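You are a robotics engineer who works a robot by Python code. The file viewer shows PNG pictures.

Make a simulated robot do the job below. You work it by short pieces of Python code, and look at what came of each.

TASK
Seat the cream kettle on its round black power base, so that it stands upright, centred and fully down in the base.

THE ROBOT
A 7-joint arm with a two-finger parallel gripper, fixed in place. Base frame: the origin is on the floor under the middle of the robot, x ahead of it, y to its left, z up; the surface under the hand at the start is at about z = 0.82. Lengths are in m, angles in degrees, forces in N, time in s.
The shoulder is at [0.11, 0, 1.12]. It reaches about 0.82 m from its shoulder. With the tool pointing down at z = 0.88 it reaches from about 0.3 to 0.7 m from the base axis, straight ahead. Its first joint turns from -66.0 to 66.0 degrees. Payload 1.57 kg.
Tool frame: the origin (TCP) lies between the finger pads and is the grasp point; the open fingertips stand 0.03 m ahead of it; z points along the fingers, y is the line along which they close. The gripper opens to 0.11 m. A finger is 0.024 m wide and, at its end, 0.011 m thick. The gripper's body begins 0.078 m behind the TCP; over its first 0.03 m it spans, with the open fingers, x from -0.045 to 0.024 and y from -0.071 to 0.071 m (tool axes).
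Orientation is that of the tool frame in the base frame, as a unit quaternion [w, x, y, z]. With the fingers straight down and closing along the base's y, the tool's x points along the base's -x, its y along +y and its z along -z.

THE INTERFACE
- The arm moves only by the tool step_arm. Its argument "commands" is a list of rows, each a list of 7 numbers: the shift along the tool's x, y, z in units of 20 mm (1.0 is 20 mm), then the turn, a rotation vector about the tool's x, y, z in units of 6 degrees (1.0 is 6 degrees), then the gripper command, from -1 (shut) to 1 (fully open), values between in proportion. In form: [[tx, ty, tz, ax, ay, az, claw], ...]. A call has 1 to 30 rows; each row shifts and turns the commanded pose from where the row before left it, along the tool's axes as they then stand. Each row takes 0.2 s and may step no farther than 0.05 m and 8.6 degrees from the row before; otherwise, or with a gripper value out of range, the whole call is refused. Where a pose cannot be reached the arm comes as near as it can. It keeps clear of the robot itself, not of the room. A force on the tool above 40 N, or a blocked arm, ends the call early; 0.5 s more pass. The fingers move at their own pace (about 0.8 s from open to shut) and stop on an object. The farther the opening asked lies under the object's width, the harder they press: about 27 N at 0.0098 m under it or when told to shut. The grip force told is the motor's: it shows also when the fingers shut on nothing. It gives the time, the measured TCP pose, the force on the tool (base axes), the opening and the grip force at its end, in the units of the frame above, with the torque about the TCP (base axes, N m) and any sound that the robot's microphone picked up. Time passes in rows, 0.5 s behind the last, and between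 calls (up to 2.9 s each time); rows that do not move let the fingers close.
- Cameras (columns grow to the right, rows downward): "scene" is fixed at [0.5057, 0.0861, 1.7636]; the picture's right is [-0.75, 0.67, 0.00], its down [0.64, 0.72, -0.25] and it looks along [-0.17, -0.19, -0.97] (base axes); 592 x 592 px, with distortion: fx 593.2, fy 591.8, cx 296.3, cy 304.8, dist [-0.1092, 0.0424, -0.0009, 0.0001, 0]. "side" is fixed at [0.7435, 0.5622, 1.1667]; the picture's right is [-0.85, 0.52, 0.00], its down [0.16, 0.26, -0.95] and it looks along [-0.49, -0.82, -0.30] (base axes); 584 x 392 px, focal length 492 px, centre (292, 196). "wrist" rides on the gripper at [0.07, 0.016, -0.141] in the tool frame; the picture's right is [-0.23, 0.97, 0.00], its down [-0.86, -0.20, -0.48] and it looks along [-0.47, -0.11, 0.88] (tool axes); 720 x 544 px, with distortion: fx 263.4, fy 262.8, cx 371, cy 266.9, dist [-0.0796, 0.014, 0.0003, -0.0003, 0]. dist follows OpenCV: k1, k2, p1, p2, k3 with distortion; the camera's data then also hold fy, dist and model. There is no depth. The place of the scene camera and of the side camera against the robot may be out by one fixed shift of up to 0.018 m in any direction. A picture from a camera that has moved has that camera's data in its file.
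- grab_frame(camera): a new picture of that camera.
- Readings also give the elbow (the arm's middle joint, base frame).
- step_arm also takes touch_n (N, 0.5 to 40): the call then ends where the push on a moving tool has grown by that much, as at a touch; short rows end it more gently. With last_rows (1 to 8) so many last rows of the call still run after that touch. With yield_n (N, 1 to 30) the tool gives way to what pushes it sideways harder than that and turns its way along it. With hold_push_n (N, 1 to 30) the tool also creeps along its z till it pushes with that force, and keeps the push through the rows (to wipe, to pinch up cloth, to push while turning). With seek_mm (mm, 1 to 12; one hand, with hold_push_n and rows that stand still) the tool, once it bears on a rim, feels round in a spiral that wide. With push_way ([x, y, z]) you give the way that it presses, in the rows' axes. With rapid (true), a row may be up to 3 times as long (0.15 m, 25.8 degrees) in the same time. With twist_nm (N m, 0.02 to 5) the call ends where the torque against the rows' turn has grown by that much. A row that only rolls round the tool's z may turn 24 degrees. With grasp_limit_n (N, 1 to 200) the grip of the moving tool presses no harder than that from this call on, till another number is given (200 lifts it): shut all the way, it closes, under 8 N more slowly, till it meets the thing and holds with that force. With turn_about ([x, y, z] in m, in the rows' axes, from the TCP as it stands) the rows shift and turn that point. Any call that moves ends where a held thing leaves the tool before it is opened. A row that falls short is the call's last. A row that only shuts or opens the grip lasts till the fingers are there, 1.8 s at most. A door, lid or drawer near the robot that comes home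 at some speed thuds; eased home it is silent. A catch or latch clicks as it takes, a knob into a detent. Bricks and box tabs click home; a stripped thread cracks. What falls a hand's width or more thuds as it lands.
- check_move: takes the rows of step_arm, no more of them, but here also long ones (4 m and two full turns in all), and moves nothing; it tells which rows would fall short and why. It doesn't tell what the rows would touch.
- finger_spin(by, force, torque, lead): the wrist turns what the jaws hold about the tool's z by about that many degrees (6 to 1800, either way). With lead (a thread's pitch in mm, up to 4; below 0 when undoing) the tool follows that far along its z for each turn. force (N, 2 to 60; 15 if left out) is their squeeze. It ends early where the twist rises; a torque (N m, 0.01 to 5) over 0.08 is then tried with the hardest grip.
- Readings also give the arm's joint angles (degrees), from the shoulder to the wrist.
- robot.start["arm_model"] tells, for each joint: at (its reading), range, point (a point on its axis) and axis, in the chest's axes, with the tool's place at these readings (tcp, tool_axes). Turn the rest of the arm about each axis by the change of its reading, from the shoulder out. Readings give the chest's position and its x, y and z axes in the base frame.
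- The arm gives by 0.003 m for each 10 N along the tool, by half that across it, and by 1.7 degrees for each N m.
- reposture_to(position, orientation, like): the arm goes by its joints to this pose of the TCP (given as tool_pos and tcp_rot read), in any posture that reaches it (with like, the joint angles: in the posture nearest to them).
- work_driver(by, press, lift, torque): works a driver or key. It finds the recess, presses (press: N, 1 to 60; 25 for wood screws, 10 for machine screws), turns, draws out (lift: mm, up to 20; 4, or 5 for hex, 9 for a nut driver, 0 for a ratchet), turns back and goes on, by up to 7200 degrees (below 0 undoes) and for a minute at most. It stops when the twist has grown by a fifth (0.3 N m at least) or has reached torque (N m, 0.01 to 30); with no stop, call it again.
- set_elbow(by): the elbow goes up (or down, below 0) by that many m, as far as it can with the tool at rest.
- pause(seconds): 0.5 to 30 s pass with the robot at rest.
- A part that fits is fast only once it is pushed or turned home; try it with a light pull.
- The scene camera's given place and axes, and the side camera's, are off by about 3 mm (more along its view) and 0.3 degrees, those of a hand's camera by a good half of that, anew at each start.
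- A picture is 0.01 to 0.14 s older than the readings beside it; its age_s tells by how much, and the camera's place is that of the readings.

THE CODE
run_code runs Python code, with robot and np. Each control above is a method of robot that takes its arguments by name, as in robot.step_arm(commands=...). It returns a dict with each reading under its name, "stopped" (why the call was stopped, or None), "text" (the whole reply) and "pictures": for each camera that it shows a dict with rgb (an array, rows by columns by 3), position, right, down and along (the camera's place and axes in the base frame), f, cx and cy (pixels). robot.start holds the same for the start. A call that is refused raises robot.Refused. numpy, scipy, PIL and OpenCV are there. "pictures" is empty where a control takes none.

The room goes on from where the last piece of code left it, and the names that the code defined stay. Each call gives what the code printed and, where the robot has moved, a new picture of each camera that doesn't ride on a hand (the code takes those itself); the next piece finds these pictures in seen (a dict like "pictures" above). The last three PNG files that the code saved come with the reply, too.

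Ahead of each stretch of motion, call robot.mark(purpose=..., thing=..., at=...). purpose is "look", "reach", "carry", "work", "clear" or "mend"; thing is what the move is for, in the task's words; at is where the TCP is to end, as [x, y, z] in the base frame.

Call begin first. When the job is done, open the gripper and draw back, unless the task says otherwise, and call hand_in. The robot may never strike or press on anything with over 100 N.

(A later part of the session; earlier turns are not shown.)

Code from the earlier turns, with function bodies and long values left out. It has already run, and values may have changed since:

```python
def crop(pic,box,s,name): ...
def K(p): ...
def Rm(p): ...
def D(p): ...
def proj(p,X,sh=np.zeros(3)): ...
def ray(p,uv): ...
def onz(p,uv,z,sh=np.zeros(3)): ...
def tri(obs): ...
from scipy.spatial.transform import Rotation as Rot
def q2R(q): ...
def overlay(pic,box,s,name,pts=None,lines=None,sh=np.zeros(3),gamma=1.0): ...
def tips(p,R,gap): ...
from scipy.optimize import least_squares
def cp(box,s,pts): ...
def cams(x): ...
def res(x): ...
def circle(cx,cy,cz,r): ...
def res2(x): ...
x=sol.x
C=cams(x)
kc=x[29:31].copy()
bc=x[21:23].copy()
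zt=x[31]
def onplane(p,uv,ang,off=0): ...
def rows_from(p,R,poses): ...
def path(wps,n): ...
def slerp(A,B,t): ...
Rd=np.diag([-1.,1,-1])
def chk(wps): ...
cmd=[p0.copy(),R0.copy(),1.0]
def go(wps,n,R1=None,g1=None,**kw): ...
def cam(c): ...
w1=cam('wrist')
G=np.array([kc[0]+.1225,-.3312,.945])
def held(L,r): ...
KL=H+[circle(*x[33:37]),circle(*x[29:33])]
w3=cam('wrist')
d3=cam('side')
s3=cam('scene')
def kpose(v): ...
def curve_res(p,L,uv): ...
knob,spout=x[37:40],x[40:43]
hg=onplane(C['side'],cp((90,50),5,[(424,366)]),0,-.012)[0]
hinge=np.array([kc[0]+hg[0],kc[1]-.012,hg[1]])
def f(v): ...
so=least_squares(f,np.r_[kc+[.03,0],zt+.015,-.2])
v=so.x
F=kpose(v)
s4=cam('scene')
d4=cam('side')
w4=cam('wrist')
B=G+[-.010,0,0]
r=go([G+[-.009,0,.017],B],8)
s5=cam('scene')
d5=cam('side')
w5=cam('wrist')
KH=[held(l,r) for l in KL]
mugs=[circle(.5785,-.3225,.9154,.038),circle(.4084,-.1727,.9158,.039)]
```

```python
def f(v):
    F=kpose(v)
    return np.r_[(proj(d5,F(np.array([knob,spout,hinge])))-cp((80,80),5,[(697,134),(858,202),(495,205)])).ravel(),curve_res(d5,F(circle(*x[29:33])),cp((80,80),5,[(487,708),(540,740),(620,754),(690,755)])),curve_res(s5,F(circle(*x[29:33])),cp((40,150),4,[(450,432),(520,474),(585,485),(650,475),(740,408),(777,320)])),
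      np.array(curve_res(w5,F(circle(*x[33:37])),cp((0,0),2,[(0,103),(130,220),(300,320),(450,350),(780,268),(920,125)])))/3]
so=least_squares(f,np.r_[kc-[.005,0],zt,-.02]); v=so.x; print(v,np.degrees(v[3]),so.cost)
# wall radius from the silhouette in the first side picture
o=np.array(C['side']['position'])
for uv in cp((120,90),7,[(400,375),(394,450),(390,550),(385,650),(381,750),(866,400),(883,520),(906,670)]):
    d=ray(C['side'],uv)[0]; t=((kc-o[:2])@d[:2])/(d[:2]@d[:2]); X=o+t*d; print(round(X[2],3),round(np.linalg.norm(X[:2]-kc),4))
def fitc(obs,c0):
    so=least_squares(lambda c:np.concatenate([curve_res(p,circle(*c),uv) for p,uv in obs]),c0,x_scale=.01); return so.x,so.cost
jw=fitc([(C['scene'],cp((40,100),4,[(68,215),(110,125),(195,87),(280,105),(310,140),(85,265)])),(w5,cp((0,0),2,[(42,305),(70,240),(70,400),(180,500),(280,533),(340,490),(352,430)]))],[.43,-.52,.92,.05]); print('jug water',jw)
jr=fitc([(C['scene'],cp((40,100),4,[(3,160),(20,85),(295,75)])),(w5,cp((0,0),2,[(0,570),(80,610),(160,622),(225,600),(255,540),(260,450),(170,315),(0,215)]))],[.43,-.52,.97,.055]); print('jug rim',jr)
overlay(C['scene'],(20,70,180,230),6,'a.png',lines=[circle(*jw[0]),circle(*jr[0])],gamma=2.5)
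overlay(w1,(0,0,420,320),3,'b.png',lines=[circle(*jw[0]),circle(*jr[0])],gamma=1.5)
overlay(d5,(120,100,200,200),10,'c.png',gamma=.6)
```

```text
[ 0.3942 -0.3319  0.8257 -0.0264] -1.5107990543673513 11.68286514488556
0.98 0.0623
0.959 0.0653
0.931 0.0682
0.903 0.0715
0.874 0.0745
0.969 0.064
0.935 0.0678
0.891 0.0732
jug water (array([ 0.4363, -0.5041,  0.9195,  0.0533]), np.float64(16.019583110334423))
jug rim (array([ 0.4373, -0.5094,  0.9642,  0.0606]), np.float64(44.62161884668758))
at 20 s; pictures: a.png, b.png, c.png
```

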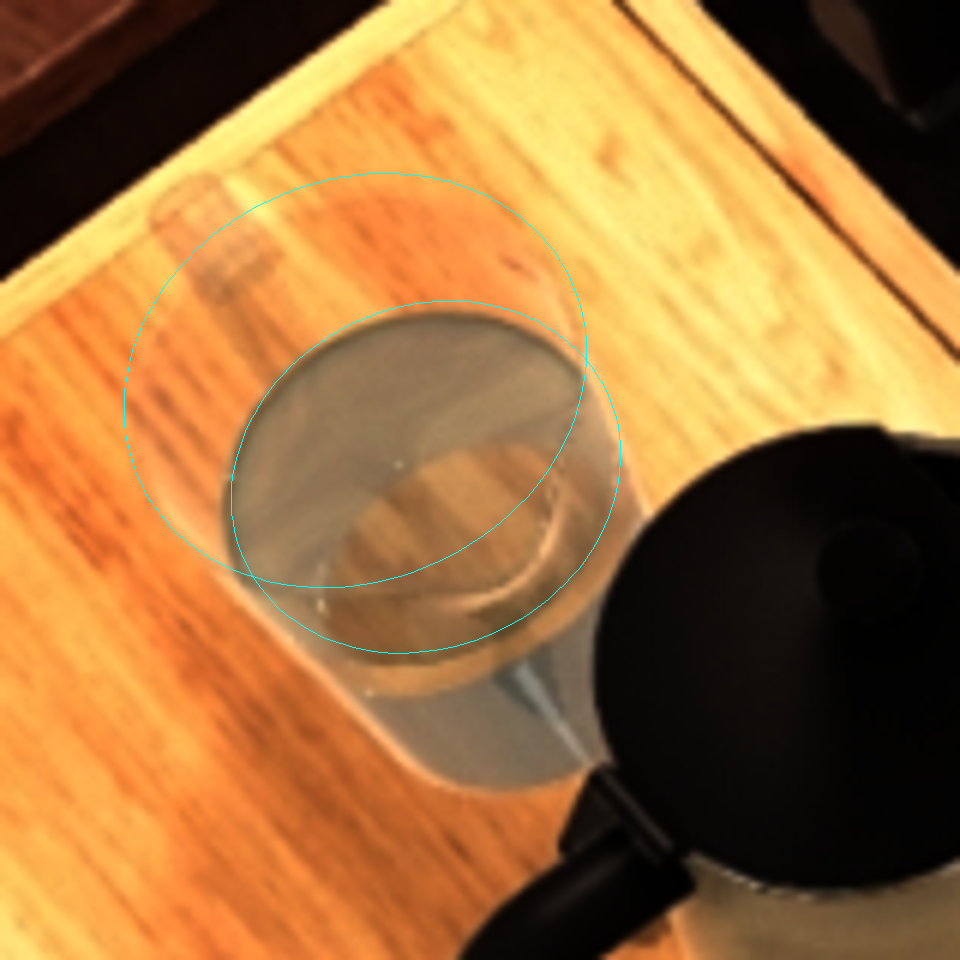

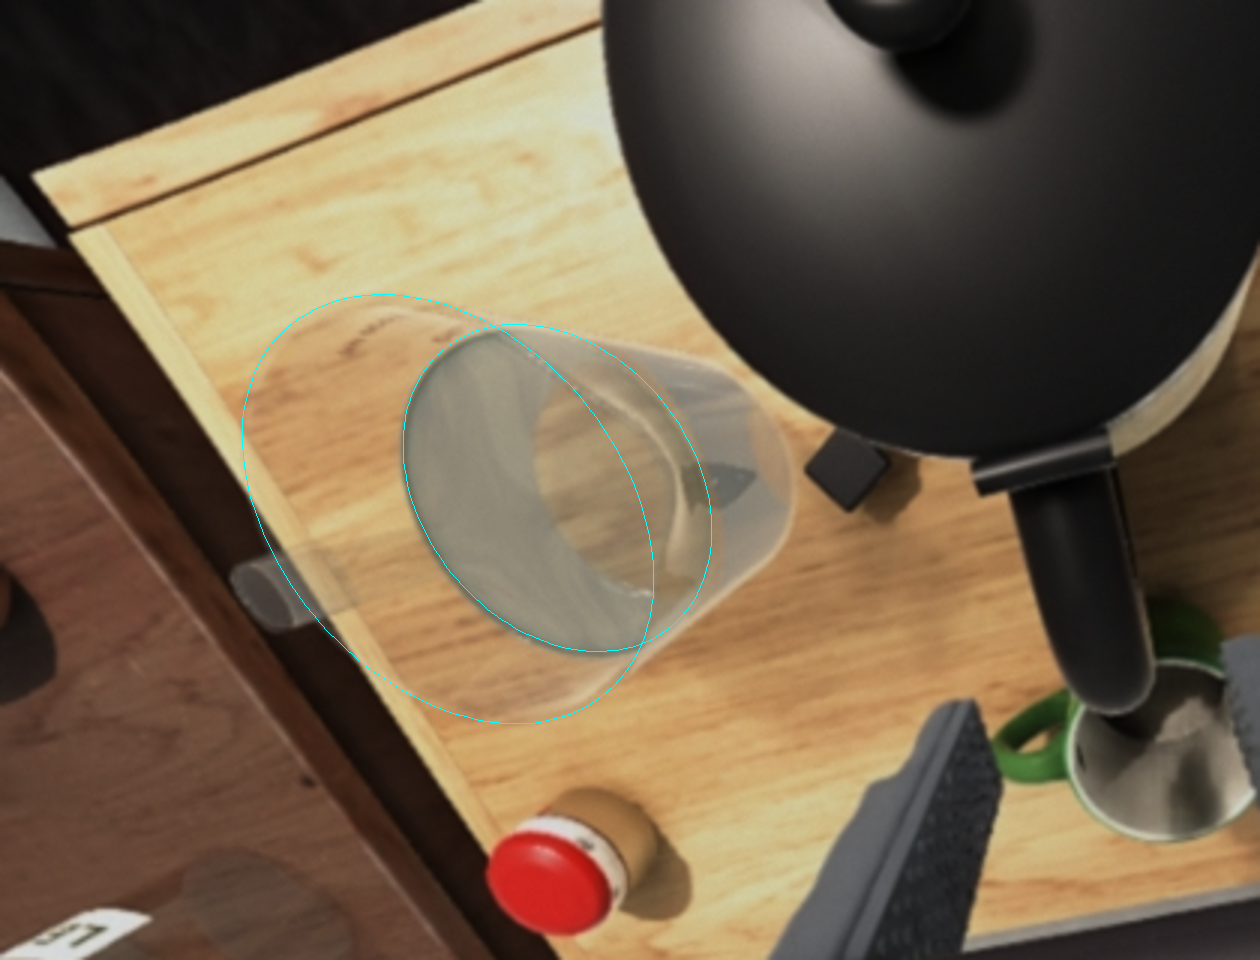

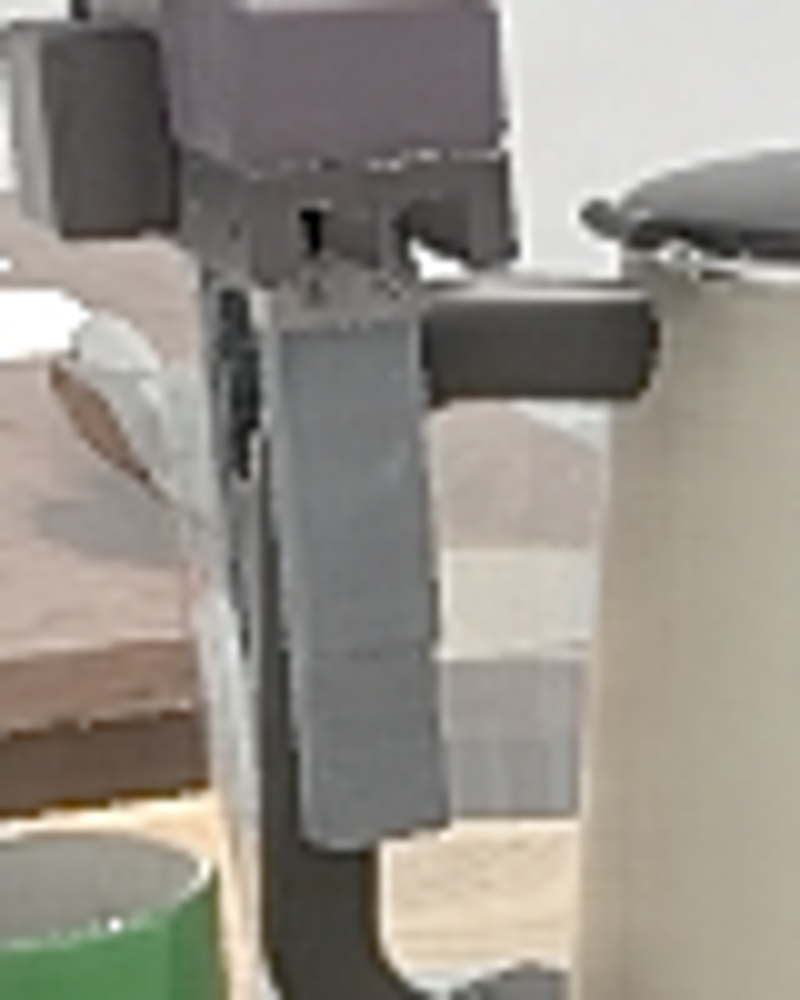

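```python
k2=np.array([.3942,-.3314])
Ry=lambda a:Rot.from_euler('y',a,degrees=True).as_matrix()
Rz=lambda a:Rot.from_euler('z',a,degrees=True).as_matrix()
G2=np.array([k2[0]+.0832,k2[1],.952]); R2=Ry(5)@Rd
robot.mark(purpose='mend',thing='cream kettle',at=G2.tolist())
a=cmd[0]+[.004,0,-.004]
poses=[(a,Rd,-1),(a,Rd,-.27),(a,Rd,-.27)]
Q,e=path([a,(a+G2)/2+[0,0,.003],G2],7)
poses+=[(q,slerp(Rd,R2,t),-.27) for q,t in zip(Q,e)]
r=robot.step_arm(commands=rows_from(cmd[0],cmd[1],poses)); cmd[:]=[G2.copy(),R2.copy(),-.27]; print(r['text'])
s6=cam('scene'); d6=cam('side'); w6=cam('wrist'); r6=r
F=kpose(np.r_[k2,zt,0]); KL2=[F(l) for l in KL]
overlay(d6,(120,80,270,240),6,'a.png',lines=KL2,gamma=.6)
overlay(s6,(40,150,280,340),4,'b.png',lines=KL2+mugs,gamma=.7)
overlay(w6,(100,50,600,400),2,'c.png',lines=KL2[:3],gamma=.7)
```

```text
t: 23.0
tool_pos: [0.4767, -0.3304, 0.9493]
tcp_rot: [-0.041, -0.001, 0.999, -0.001]
force: [-0.2, 0.0, -0.8]
ft_torque: [0.03, 0.0, 0.03]
finger_gap: 0.0398
gripper_force: 0.1
joint angles: [32.0, 54.5, -6.9, 68.7, 3.2, 60.7, -37.9]
elbow: [0.3546, -0.1562, 1.2917]
joints allow a turn about the tool's z of: [240.0, -170.0]
chest position: [0.109, -0.0004, 1.1202]
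chest axes: [[1.0, 0.0, 0.0], [0.0, 1.0, 0.0], [0.0, 0.0, 1.0]]
at 24 s; pictures: scene, side, a.png, b.png, c.png
```

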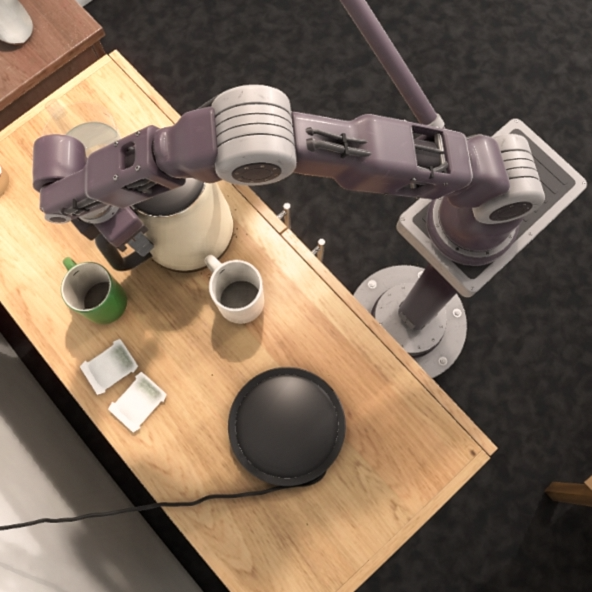

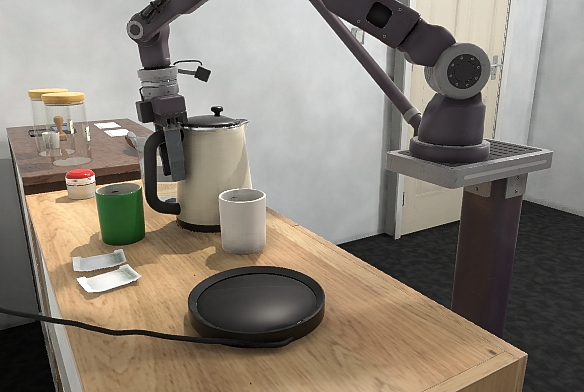

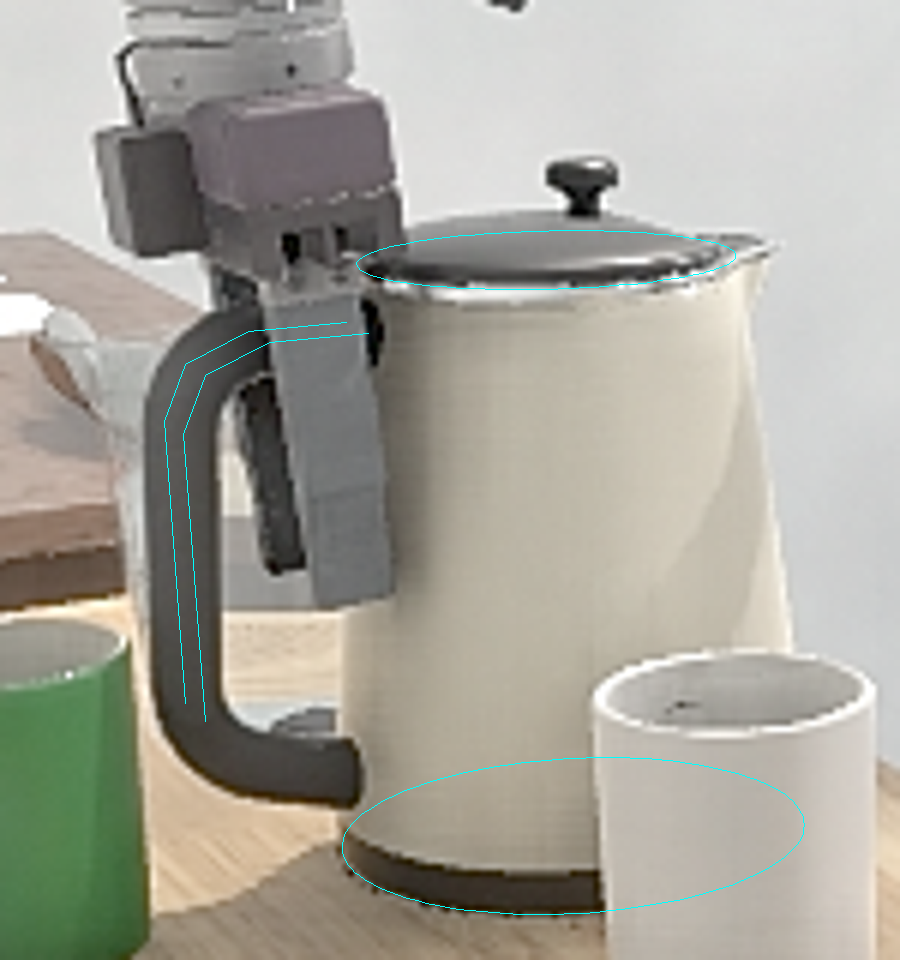

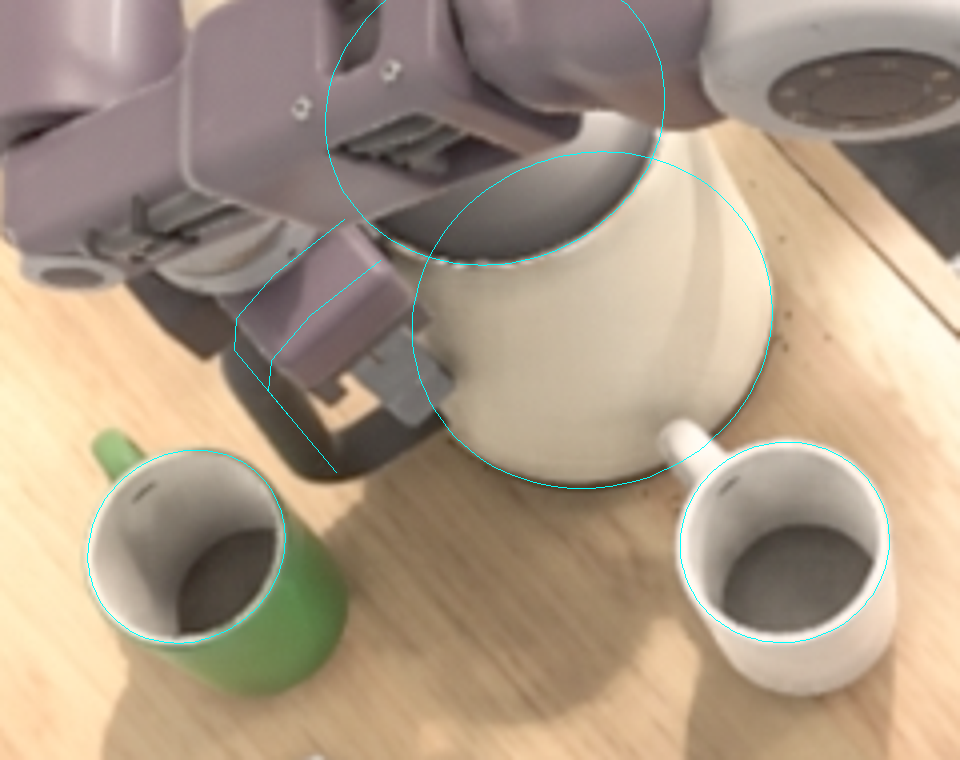

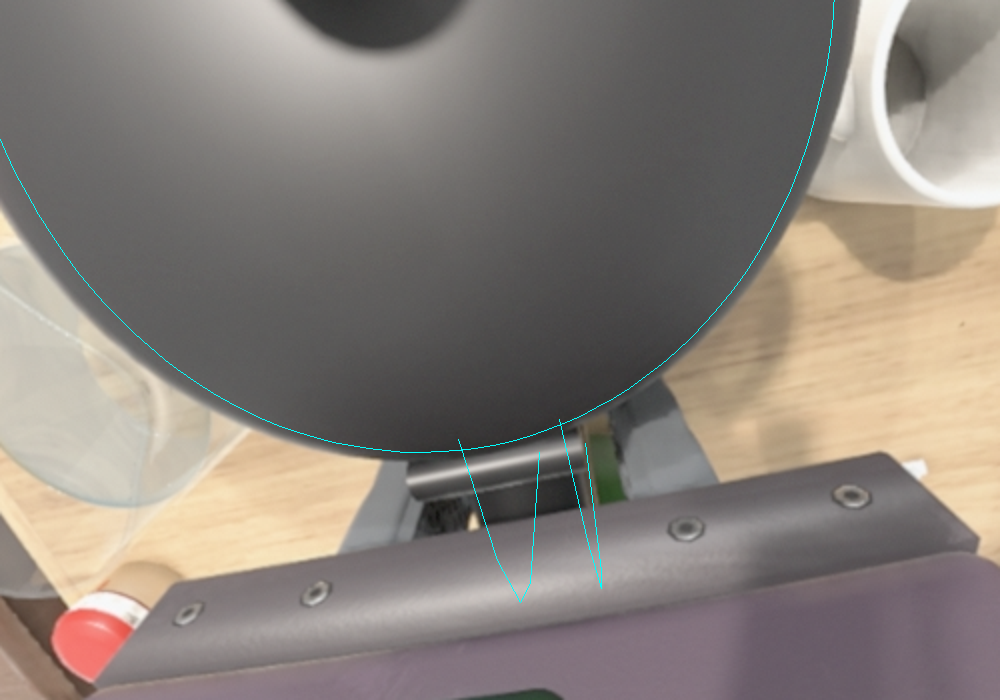

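```python
robot.mark(purpose='reach',thing='cream kettle',at=G2.tolist())
r=robot.step_arm(commands=[[0,0,0,0,0,0,-1]]); cmd[2]=-1; print(r['text'])
rg=r; pg=np.array(rg['tool_pos']);Rg=q2R(rg['tcp_rot']); w7=cam('wrist')
dest=G2+np.r_[bc-k2,0.012]
robot.mark(purpose='carry',thing='cream kettle',at=dest.tolist())
r=go([G2+[-.004,0,.02]],5,Ry(7.5)@Rd); r8=r
s8=cam('scene'); d8=cam('side'); w8=cam('wrist')
KH=[held(l,r) for l in KL2]
overlay(d8,(80,70,280,260),5,'a.png',lines=KH+mugs,gamma=.7)
overlay(s8,(40,150,280,340),4,'b.png',lines=KH+mugs,gamma=.7)
overlay(w8,(100,50,600,400),2,'c.png',lines=KH[:3],gamma=.7)
```

```text
t: 24.8
tool_pos: [0.4767, -0.3304, 0.9493]
tcp_rot: [-0.042, -0.001, 0.999, -0.001]
force: [0.5, -0.7, 0.7]
mean force: [0.15, 0.11, -0.06]
ft_torque: [0.01, 0.1, -0.03]
finger_gap: 0.0239
gripper_force: 27.2
joint angles: [31.9, 54.6, -6.9, 68.6, 3.1, 60.9, -37.9]
elbow: [0.3546, -0.1562, 1.2917]
joints allow a turn about the tool's z of: [240.0, -170.0]
chest position: [0.109, -0.0004, 1.1202]
chest axes: [[1.0, 0.0, 0.0], [0.0, 1.0, 0.0], [0.0, 0.0, 1.0]]
t: 26.7
tool_pos: [0.4733, -0.3317, 0.9697]
tcp_rot: [-0.06, 0.0, 0.998, -0.001]
force: [0.3, 0.3, -14.3]
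ft_torque: [0.0, -0.93, 0.02]
finger_gap: 0.024
gripper_force: 27.2
joint angles: [31.7, 53.8, -7.2, 65.7, 1.8, 66.2, -37.0]
elbow: [0.3529, -0.1548, 1.2947]
joints allow a turn about the tool's z of: [230.0, -170.0]
chest position: [0.1091, -0.0005, 1.1202]
chest axes: [[1.0, 0.0, -0.0001], [0.0, 1.0, 0.0001], [0.0001, -0.0001, 1.0]]
at 27 s; pictures: scene, side, a.png, b.png, c.png
```

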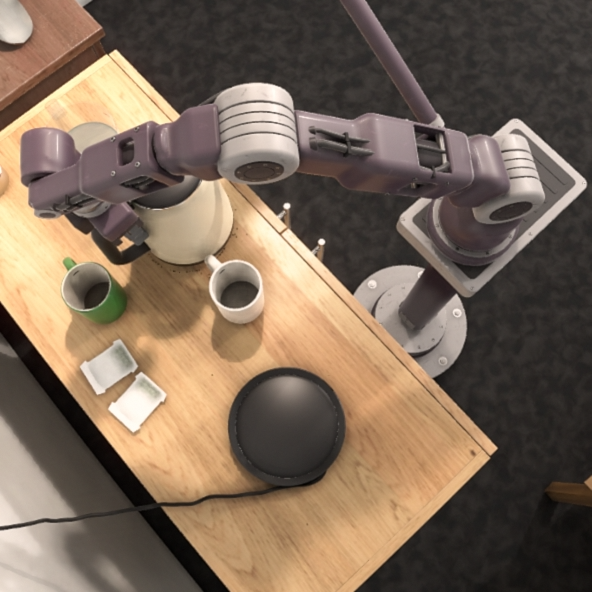

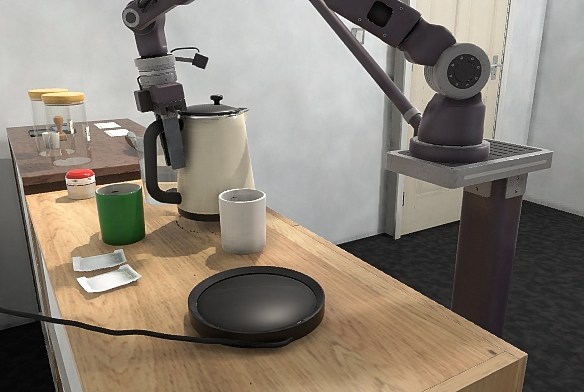

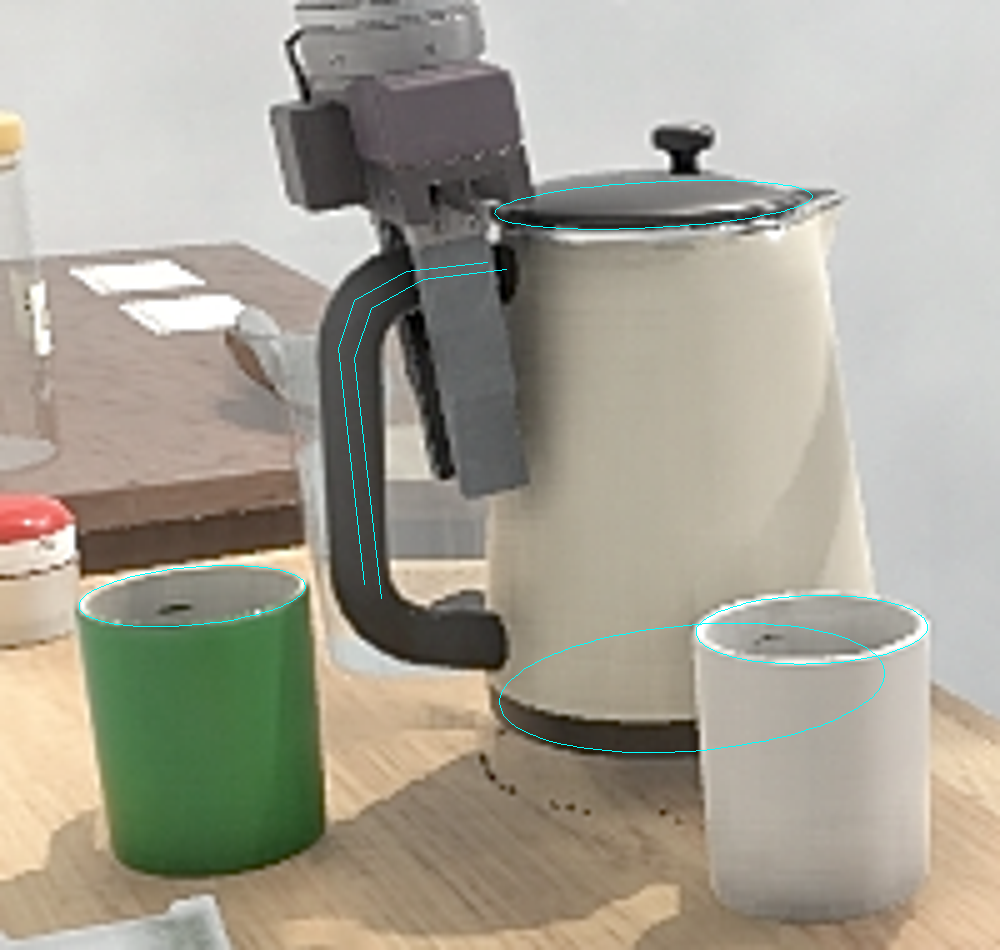

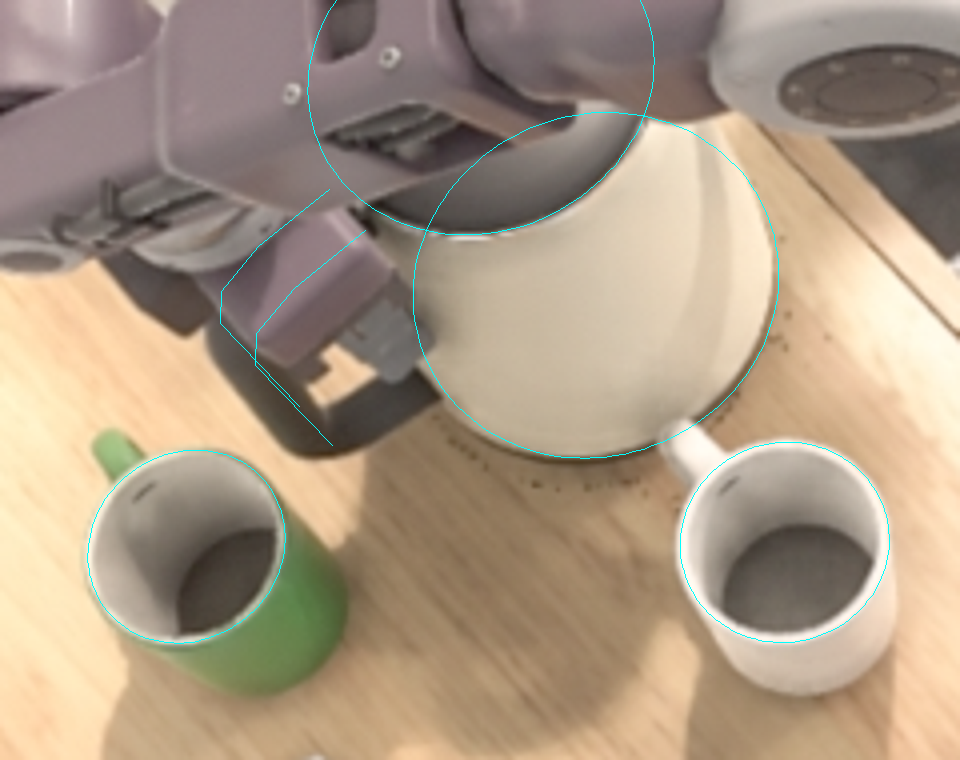

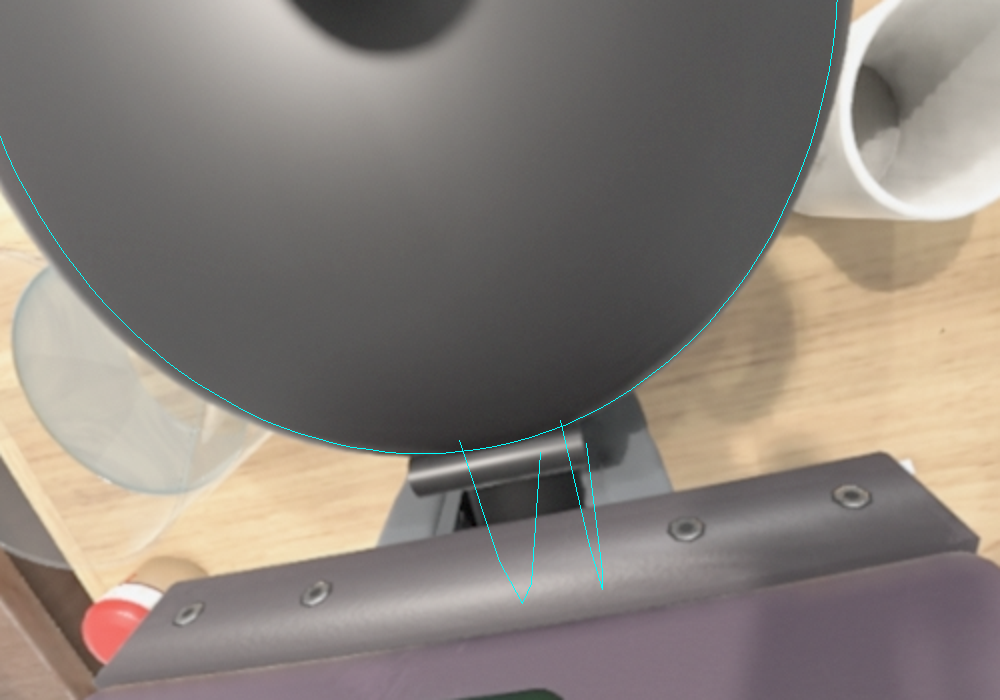

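```python
def f(v):
    F=kpose(v)
    return np.r_[(proj(d8,F(np.array([knob,spout])))-cp((80,70),5,[(683,129),(847,194)])).ravel(),curve_res(d8,F(circle(*x[29:33])),cp((80,70),5,[(494,714),(550,745),(620,756),(690,756)])),curve_res(s8,F(circle(*x[29:33])),cp((40,150),4,[(450,410),(520,453),(585,463),(650,451),(735,392),(776,300)]))]
so=least_squares(f,np.r_[k2,zt+.02,0]); v8=so.x; print(v8,np.degrees(v8[3]),so.cost)
tilt=7.5-np.clip(np.degrees(v8[3]),-1,1.5)
ob=cmd[1].T@(v8[:3]-cmd[0])   # kettle's bottom centre in the commanded tool frame
print(tilt,ob)
wp=[v8[:3],(v8[0],v8[1]+.001,.915),(.398,-.305,.949),(.44,-.17,.955),(.478,-.035,.945),(bc[0],bc[1]-.005,.895),(bc[0],bc[1],.857)]
Q,e=path(wp,26)
poses=[]
for q,t in zip(Q,e):
    u=min(1,t/.2); u=u*u*(3-2*u); Rr=Rz(15*u)@Ry(7.5+(tilt-7.5)*u)@Rd
    poses.append((q-Rr@ob,Rr,-1))
rows=rows_from(cmd[0],cmd[1],poses)
c=robot.check_move(commands=rows); print(c['text'])
if 'every row is in reach' in c['text']:
    robot.mark(purpose='carry',thing='cream kettle',at=(poses[-1][0]-[0,0,.023]).tolist())
    r=robot.step_arm(commands=rows); cmd[:]=list(poses[-1]); print(r['text']); r9=r
    s9=cam('scene'); d9=cam('side'); w9=cam('wrist')
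    KH=[circle(*bc,.857,.0771),circle(*bc,.857+x[35]-zt,.0596)]; BL=[circle(*x[21:25]),circle(*x[25:29])]
    overlay(d9,(130,110,350,360),4,'a.png',lines=KH+BL,gamma=.6)
    overlay(s9,(180,330,380,530),5,'b.png',lines=KH+BL,gamma=.6)
    overlay(w9,(100,50,600,400),2,'c.png',gamma=.7)
```

```text
[ 0.3889 -0.3323  0.8439  0.0177] 1.0114491771726102 0.609640838803273
6.48855082282739 [ 0.067  -0.0009  0.1381]
every row is in reach
t: 33.2
tool_pos: [0.5647, 0.0514, 0.9834]
tcp_rot: [-0.056, -0.131, 0.99, -0.006]
force: [0.5, 0.6, -13.4]
ft_torque: [0.21, -0.89, 0.02]
finger_gap: 0.024
gripper_force: 27.2
joint angles: [-14.1, 47.1, -3.1, 75.9, 2.2, 63.5, -4.4]
elbow: [0.3677, 0.0634, 1.3298]
joints allow a turn about the tool's z of: [210.0, -210.0]
chest position: [0.1092, -0.0004, 1.1202]
chest axes: [[1.0, 0.0, -0.0002], [0.0, 1.0, 0.0], [0.0002, 0.0, 1.0]]
at 33 s; pictures: scene, side, a.png, b.png, c.png
```

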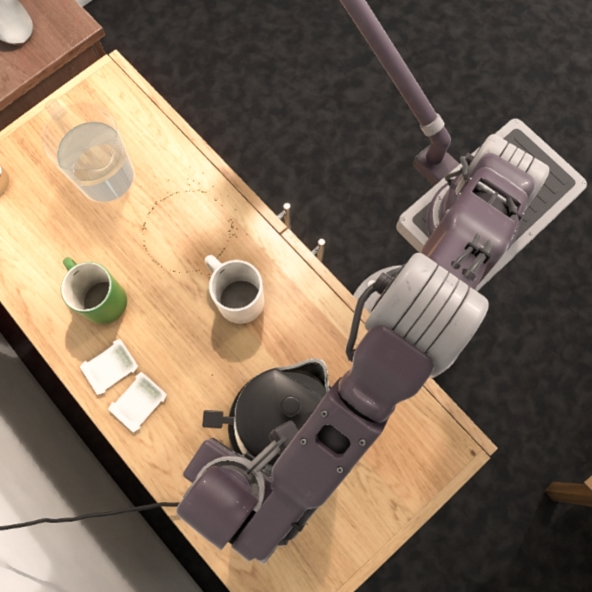

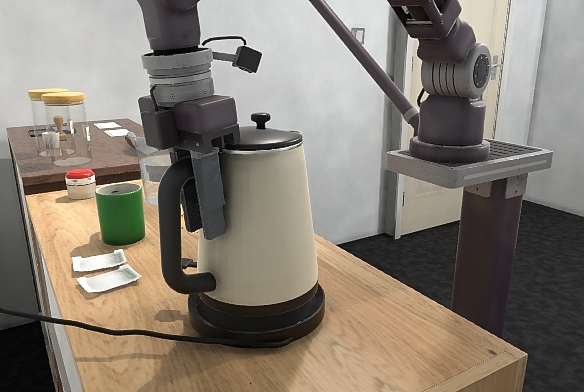

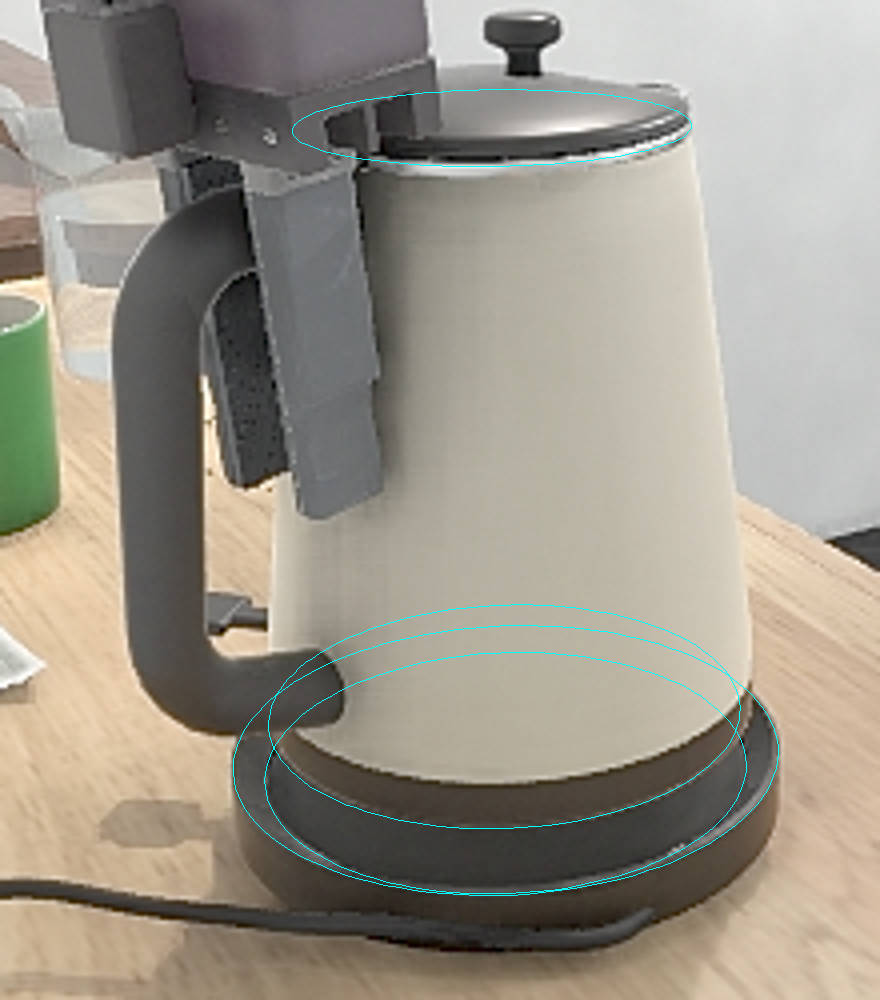

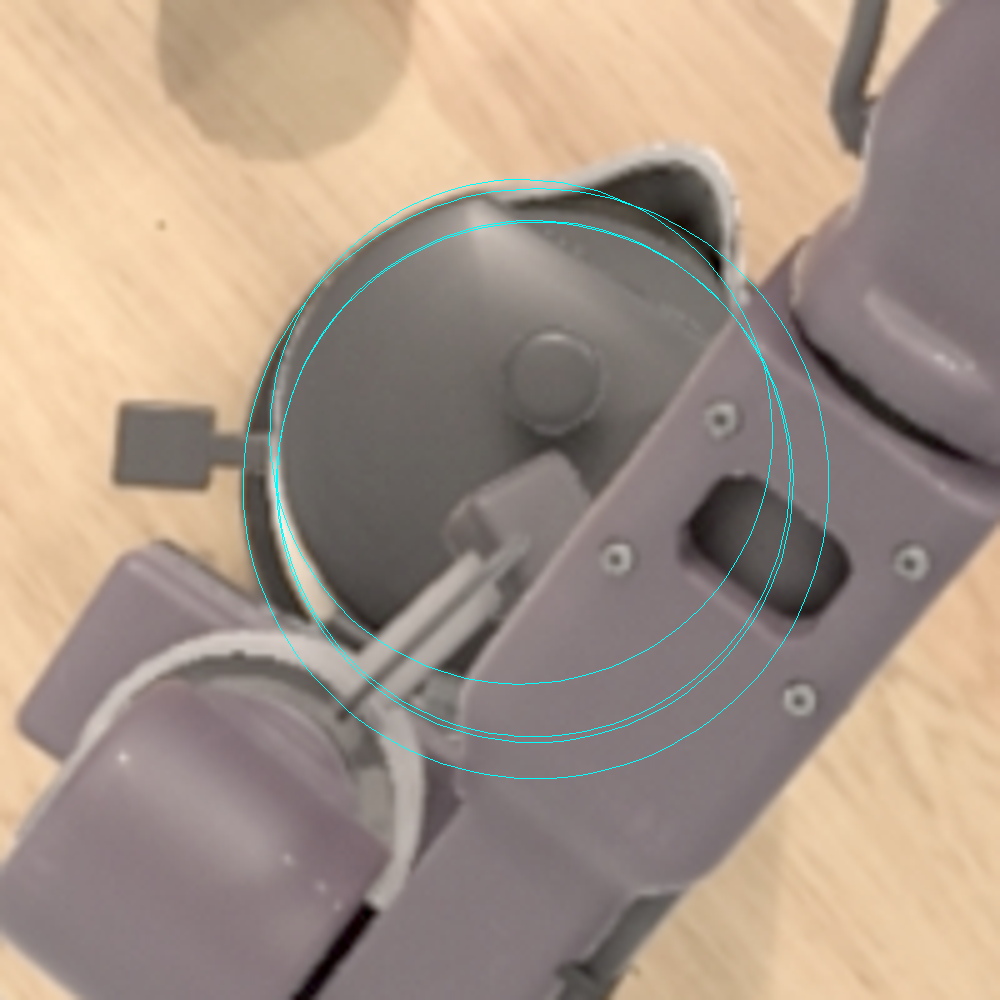

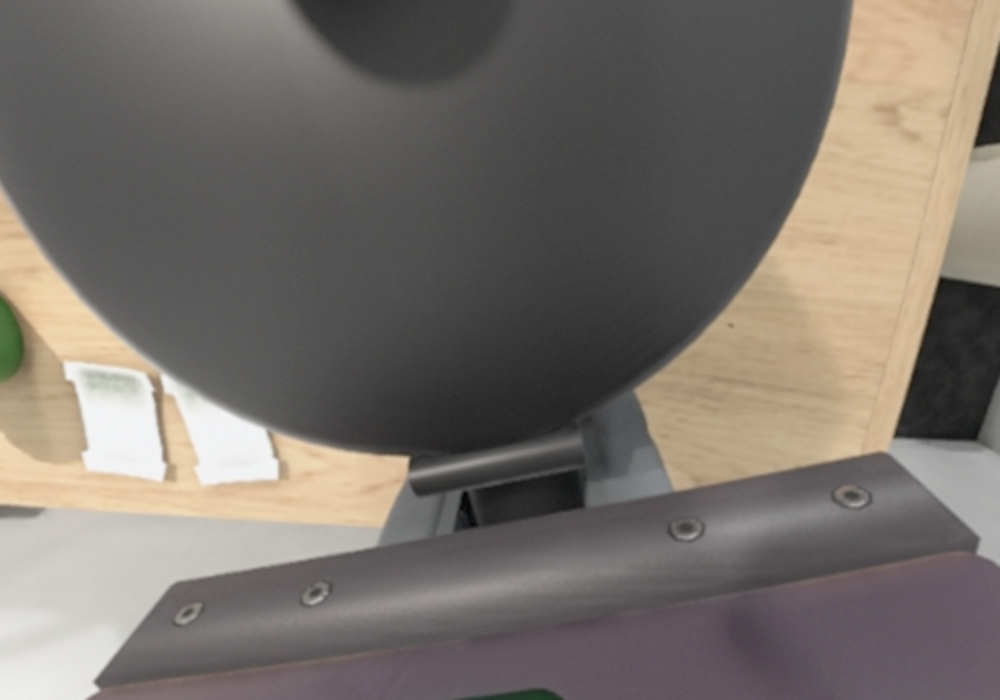

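```python
def edge(pic,a,b,ch=None):
    from scipy.ndimage import map_coordinates,gaussian_filter1d
    im=np.asarray(pic['rgb']).astype(float); t=np.linspace(0,1,201); U=np.array(a)+t[:,None]*(np.array(b,float)-a)
    g=sum(gaussian_filter1d(map_coordinates(im[...,k],[U[:,1]-.5,U[:,0]-.5],order=1),8,order=1)**2 for k in range(3))
    return U[np.argmax(g)]
rs=np.array([edge(d9,(u-4,v),(u+4,v)) for u,v in[(305.5,160),(308,180),(310.5,200),(313,220),(316,250),(317.5,265)]])
ls=np.array([edge(d9,(u-3,v),(u+3,v)) for u,v in[(198,240),(197.5,250),(197,264)]])
band=np.array([edge(d9,(u,v-4),(u,v+4)) for u,v in[(210,298),(225,303),(240,305),(255,306),(270,305),(285,302),(300,296),(310,289)]])
print(rs.T,ls.T,band.T)
def kp6(v):
    Rk=Rot.from_rotvec([v[3],v[4],0]).as_matrix()@Rz(np.degrees(v[5])); return (lambda L:(np.atleast_2d(L)-np.r_[kc,zt])@Rk.T+v[:3]),Rk[:,2]
def sil(p,uv,v,ax,dr):
    out=[];o=np.array(p['position'])
    for d in ray(p,uv):
        n=np.cross(d,ax); n/=np.linalg.norm(n); t,h,_=np.linalg.solve(np.c_[d,-ax,n],v[:3]-o)
        out.append((abs((v[:3]-o)@n)-(.0682+dr-.113*(h+zt-.931)))/.0007)
    return out
def f(v):
    F,ax=kp6(v)
    return np.r_[(proj(d9,F(knob))-cp((130,110),4,[(523,19)])).ravel(),(proj(s9,F(np.array([knob,spout])))-cp((180,330),5,[(553,381),(712,155)])).ravel(),
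     curve_res(d9,F(circle(*x[29:33])),cp((130,110),4,[(340,796),(410,819),(500,828),(600,816),(680,788)])),
     curve_res(d9,F(circle(*kc,zt+v[7],.0783+v[6])),band),sil(d9,np.r_[rs,ls],v,ax,v[6]),(v[7]-.0135)/.001,v[6]/.001,
     curve_res(s9,F(circle(*kc,x[35]-.001,.0592+v[6])),cp((180,330),5,[(276,420),(300,318),(350,255),(420,208)])),v[3]/.01,v[4]/.01]
so=least_squares(f,np.r_[bc,.857,0,0,.26,0,.013],x_scale=.01); v9=so.x; print(v9,np.degrees(v9[3:6]),so.cost,'offset',v9[:2]-bc)
print(np.sqrt(np.diag(np.linalg.inv(so.jac.T@so.jac))))
print('cmd',cmd[0],'pred',np.array(r9['tool_pos'])+q2R(r9['tcp_rot'])@q2R(r8['tcp_rot']).T@(v8[:3]-r8['tool_pos']))
overlay(d9,(175,250,335,355),7,'a.png',gamma=.55)
```

```text
[[305.86 308.04 310.02 312.2  314.84 318.02]
 [160.   180.   200.   220.   250.   265.  ]] [[198.   197.98 197.  ]
 [240.   250.   264.  ]] [[210.   225.   240.   255.   270.   285.   300.   310.  ]
 [297.04 302.92 305.04 306.   304.92 301.92 296.08 290.  ]]
[0.4854 0.0303 0.8587 0.0064 0.0048 0.2712 0.0006 0.0146] [ 0.3675  0.2743 15.5406] 7.603319040821219 offset [-0.0011  0.0023]
[0.0008 0.0015 0.0007 0.0078 0.0049 0.0169 0.0002 0.0006]
cmd [0.5657 0.0501 0.9866] pred [0.4841 0.0297 0.8569]
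at 33 s; pictures: a.png
```

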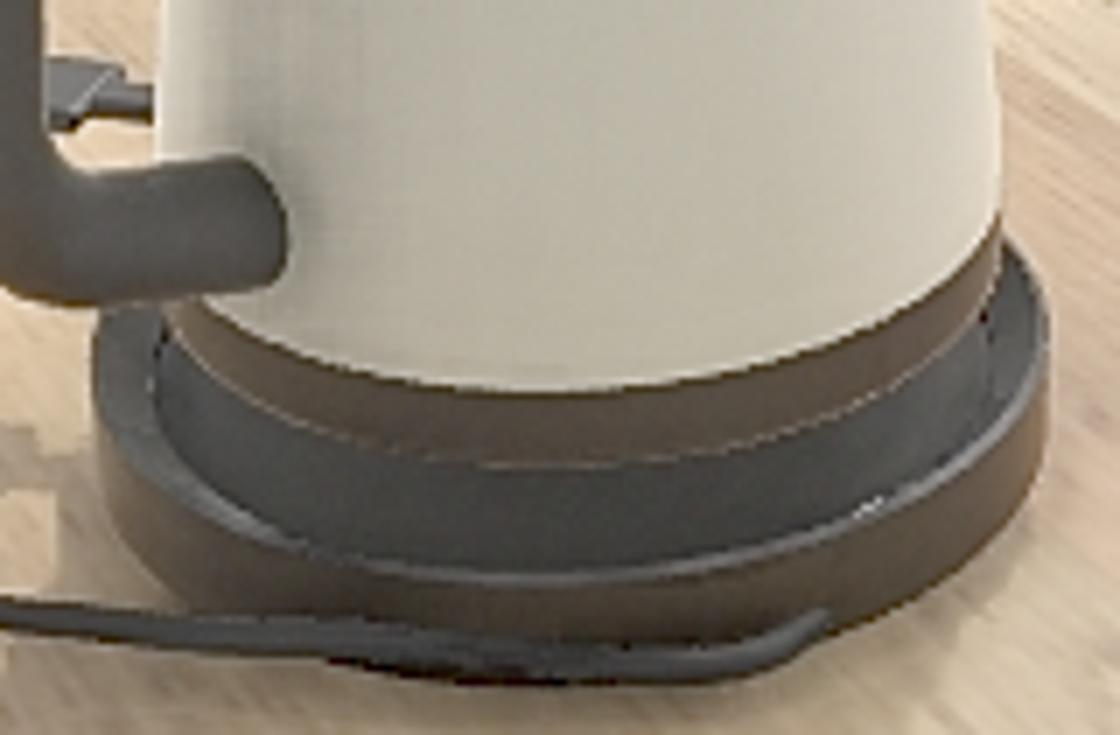

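```python
c0=cmd[0].copy(); E=c0+[.0014,-.0018,-.027]
robot.mark(purpose='carry',thing='cream kettle',at=E.tolist())
r=go([c0+[.0014,-.0018,-.011],E],9,touch_n=12); r10=r
s10=cam('scene'); d10=cam('side')
KH=[circle(*bc,.835+.0146,.0789),circle(*bc,.835+x[35]-zt,.0596)]
overlay(d10,(130,110,350,360),4,'a.png',lines=KH+BL[1:],gamma=.6)
overlay(s10,(180,330,380,530),5,'b.png',lines=KH+BL[1:],gamma=.6)
overlay(d10,(175,250,335,355),7,'c.png',gamma=.55)
```

```text
t: 35.5
tool_pos: [0.5658, 0.0489, 0.9656]
tcp_rot: [-0.057, -0.131, 0.99, -0.006]
force: [-0.1, -0.6, -13.4]
ft_torque: [0.21, -0.89, 0.0]
finger_gap: 0.024
gripper_force: 26.9
joint angles: [-13.6, 49.0, -3.0, 76.6, 2.3, 61.0, -4.8]
elbow: [0.3731, 0.0628, 1.3199]
joints allow a turn about the tool's z of: [210.0, -210.0]
chest position: [0.1092, -0.0004, 1.1202]
chest axes: [[1.0, 0.0, -0.0002], [0.0, 1.0, 0.0], [0.0002, 0.0, 1.0]]
stopped in row 9: the force on the tool changed by as much as was asked; the commanded pose now lies on the row's line, as far along as the tool got
at 35 s; pictures: scene, side, a.png, b.png, c.png
```

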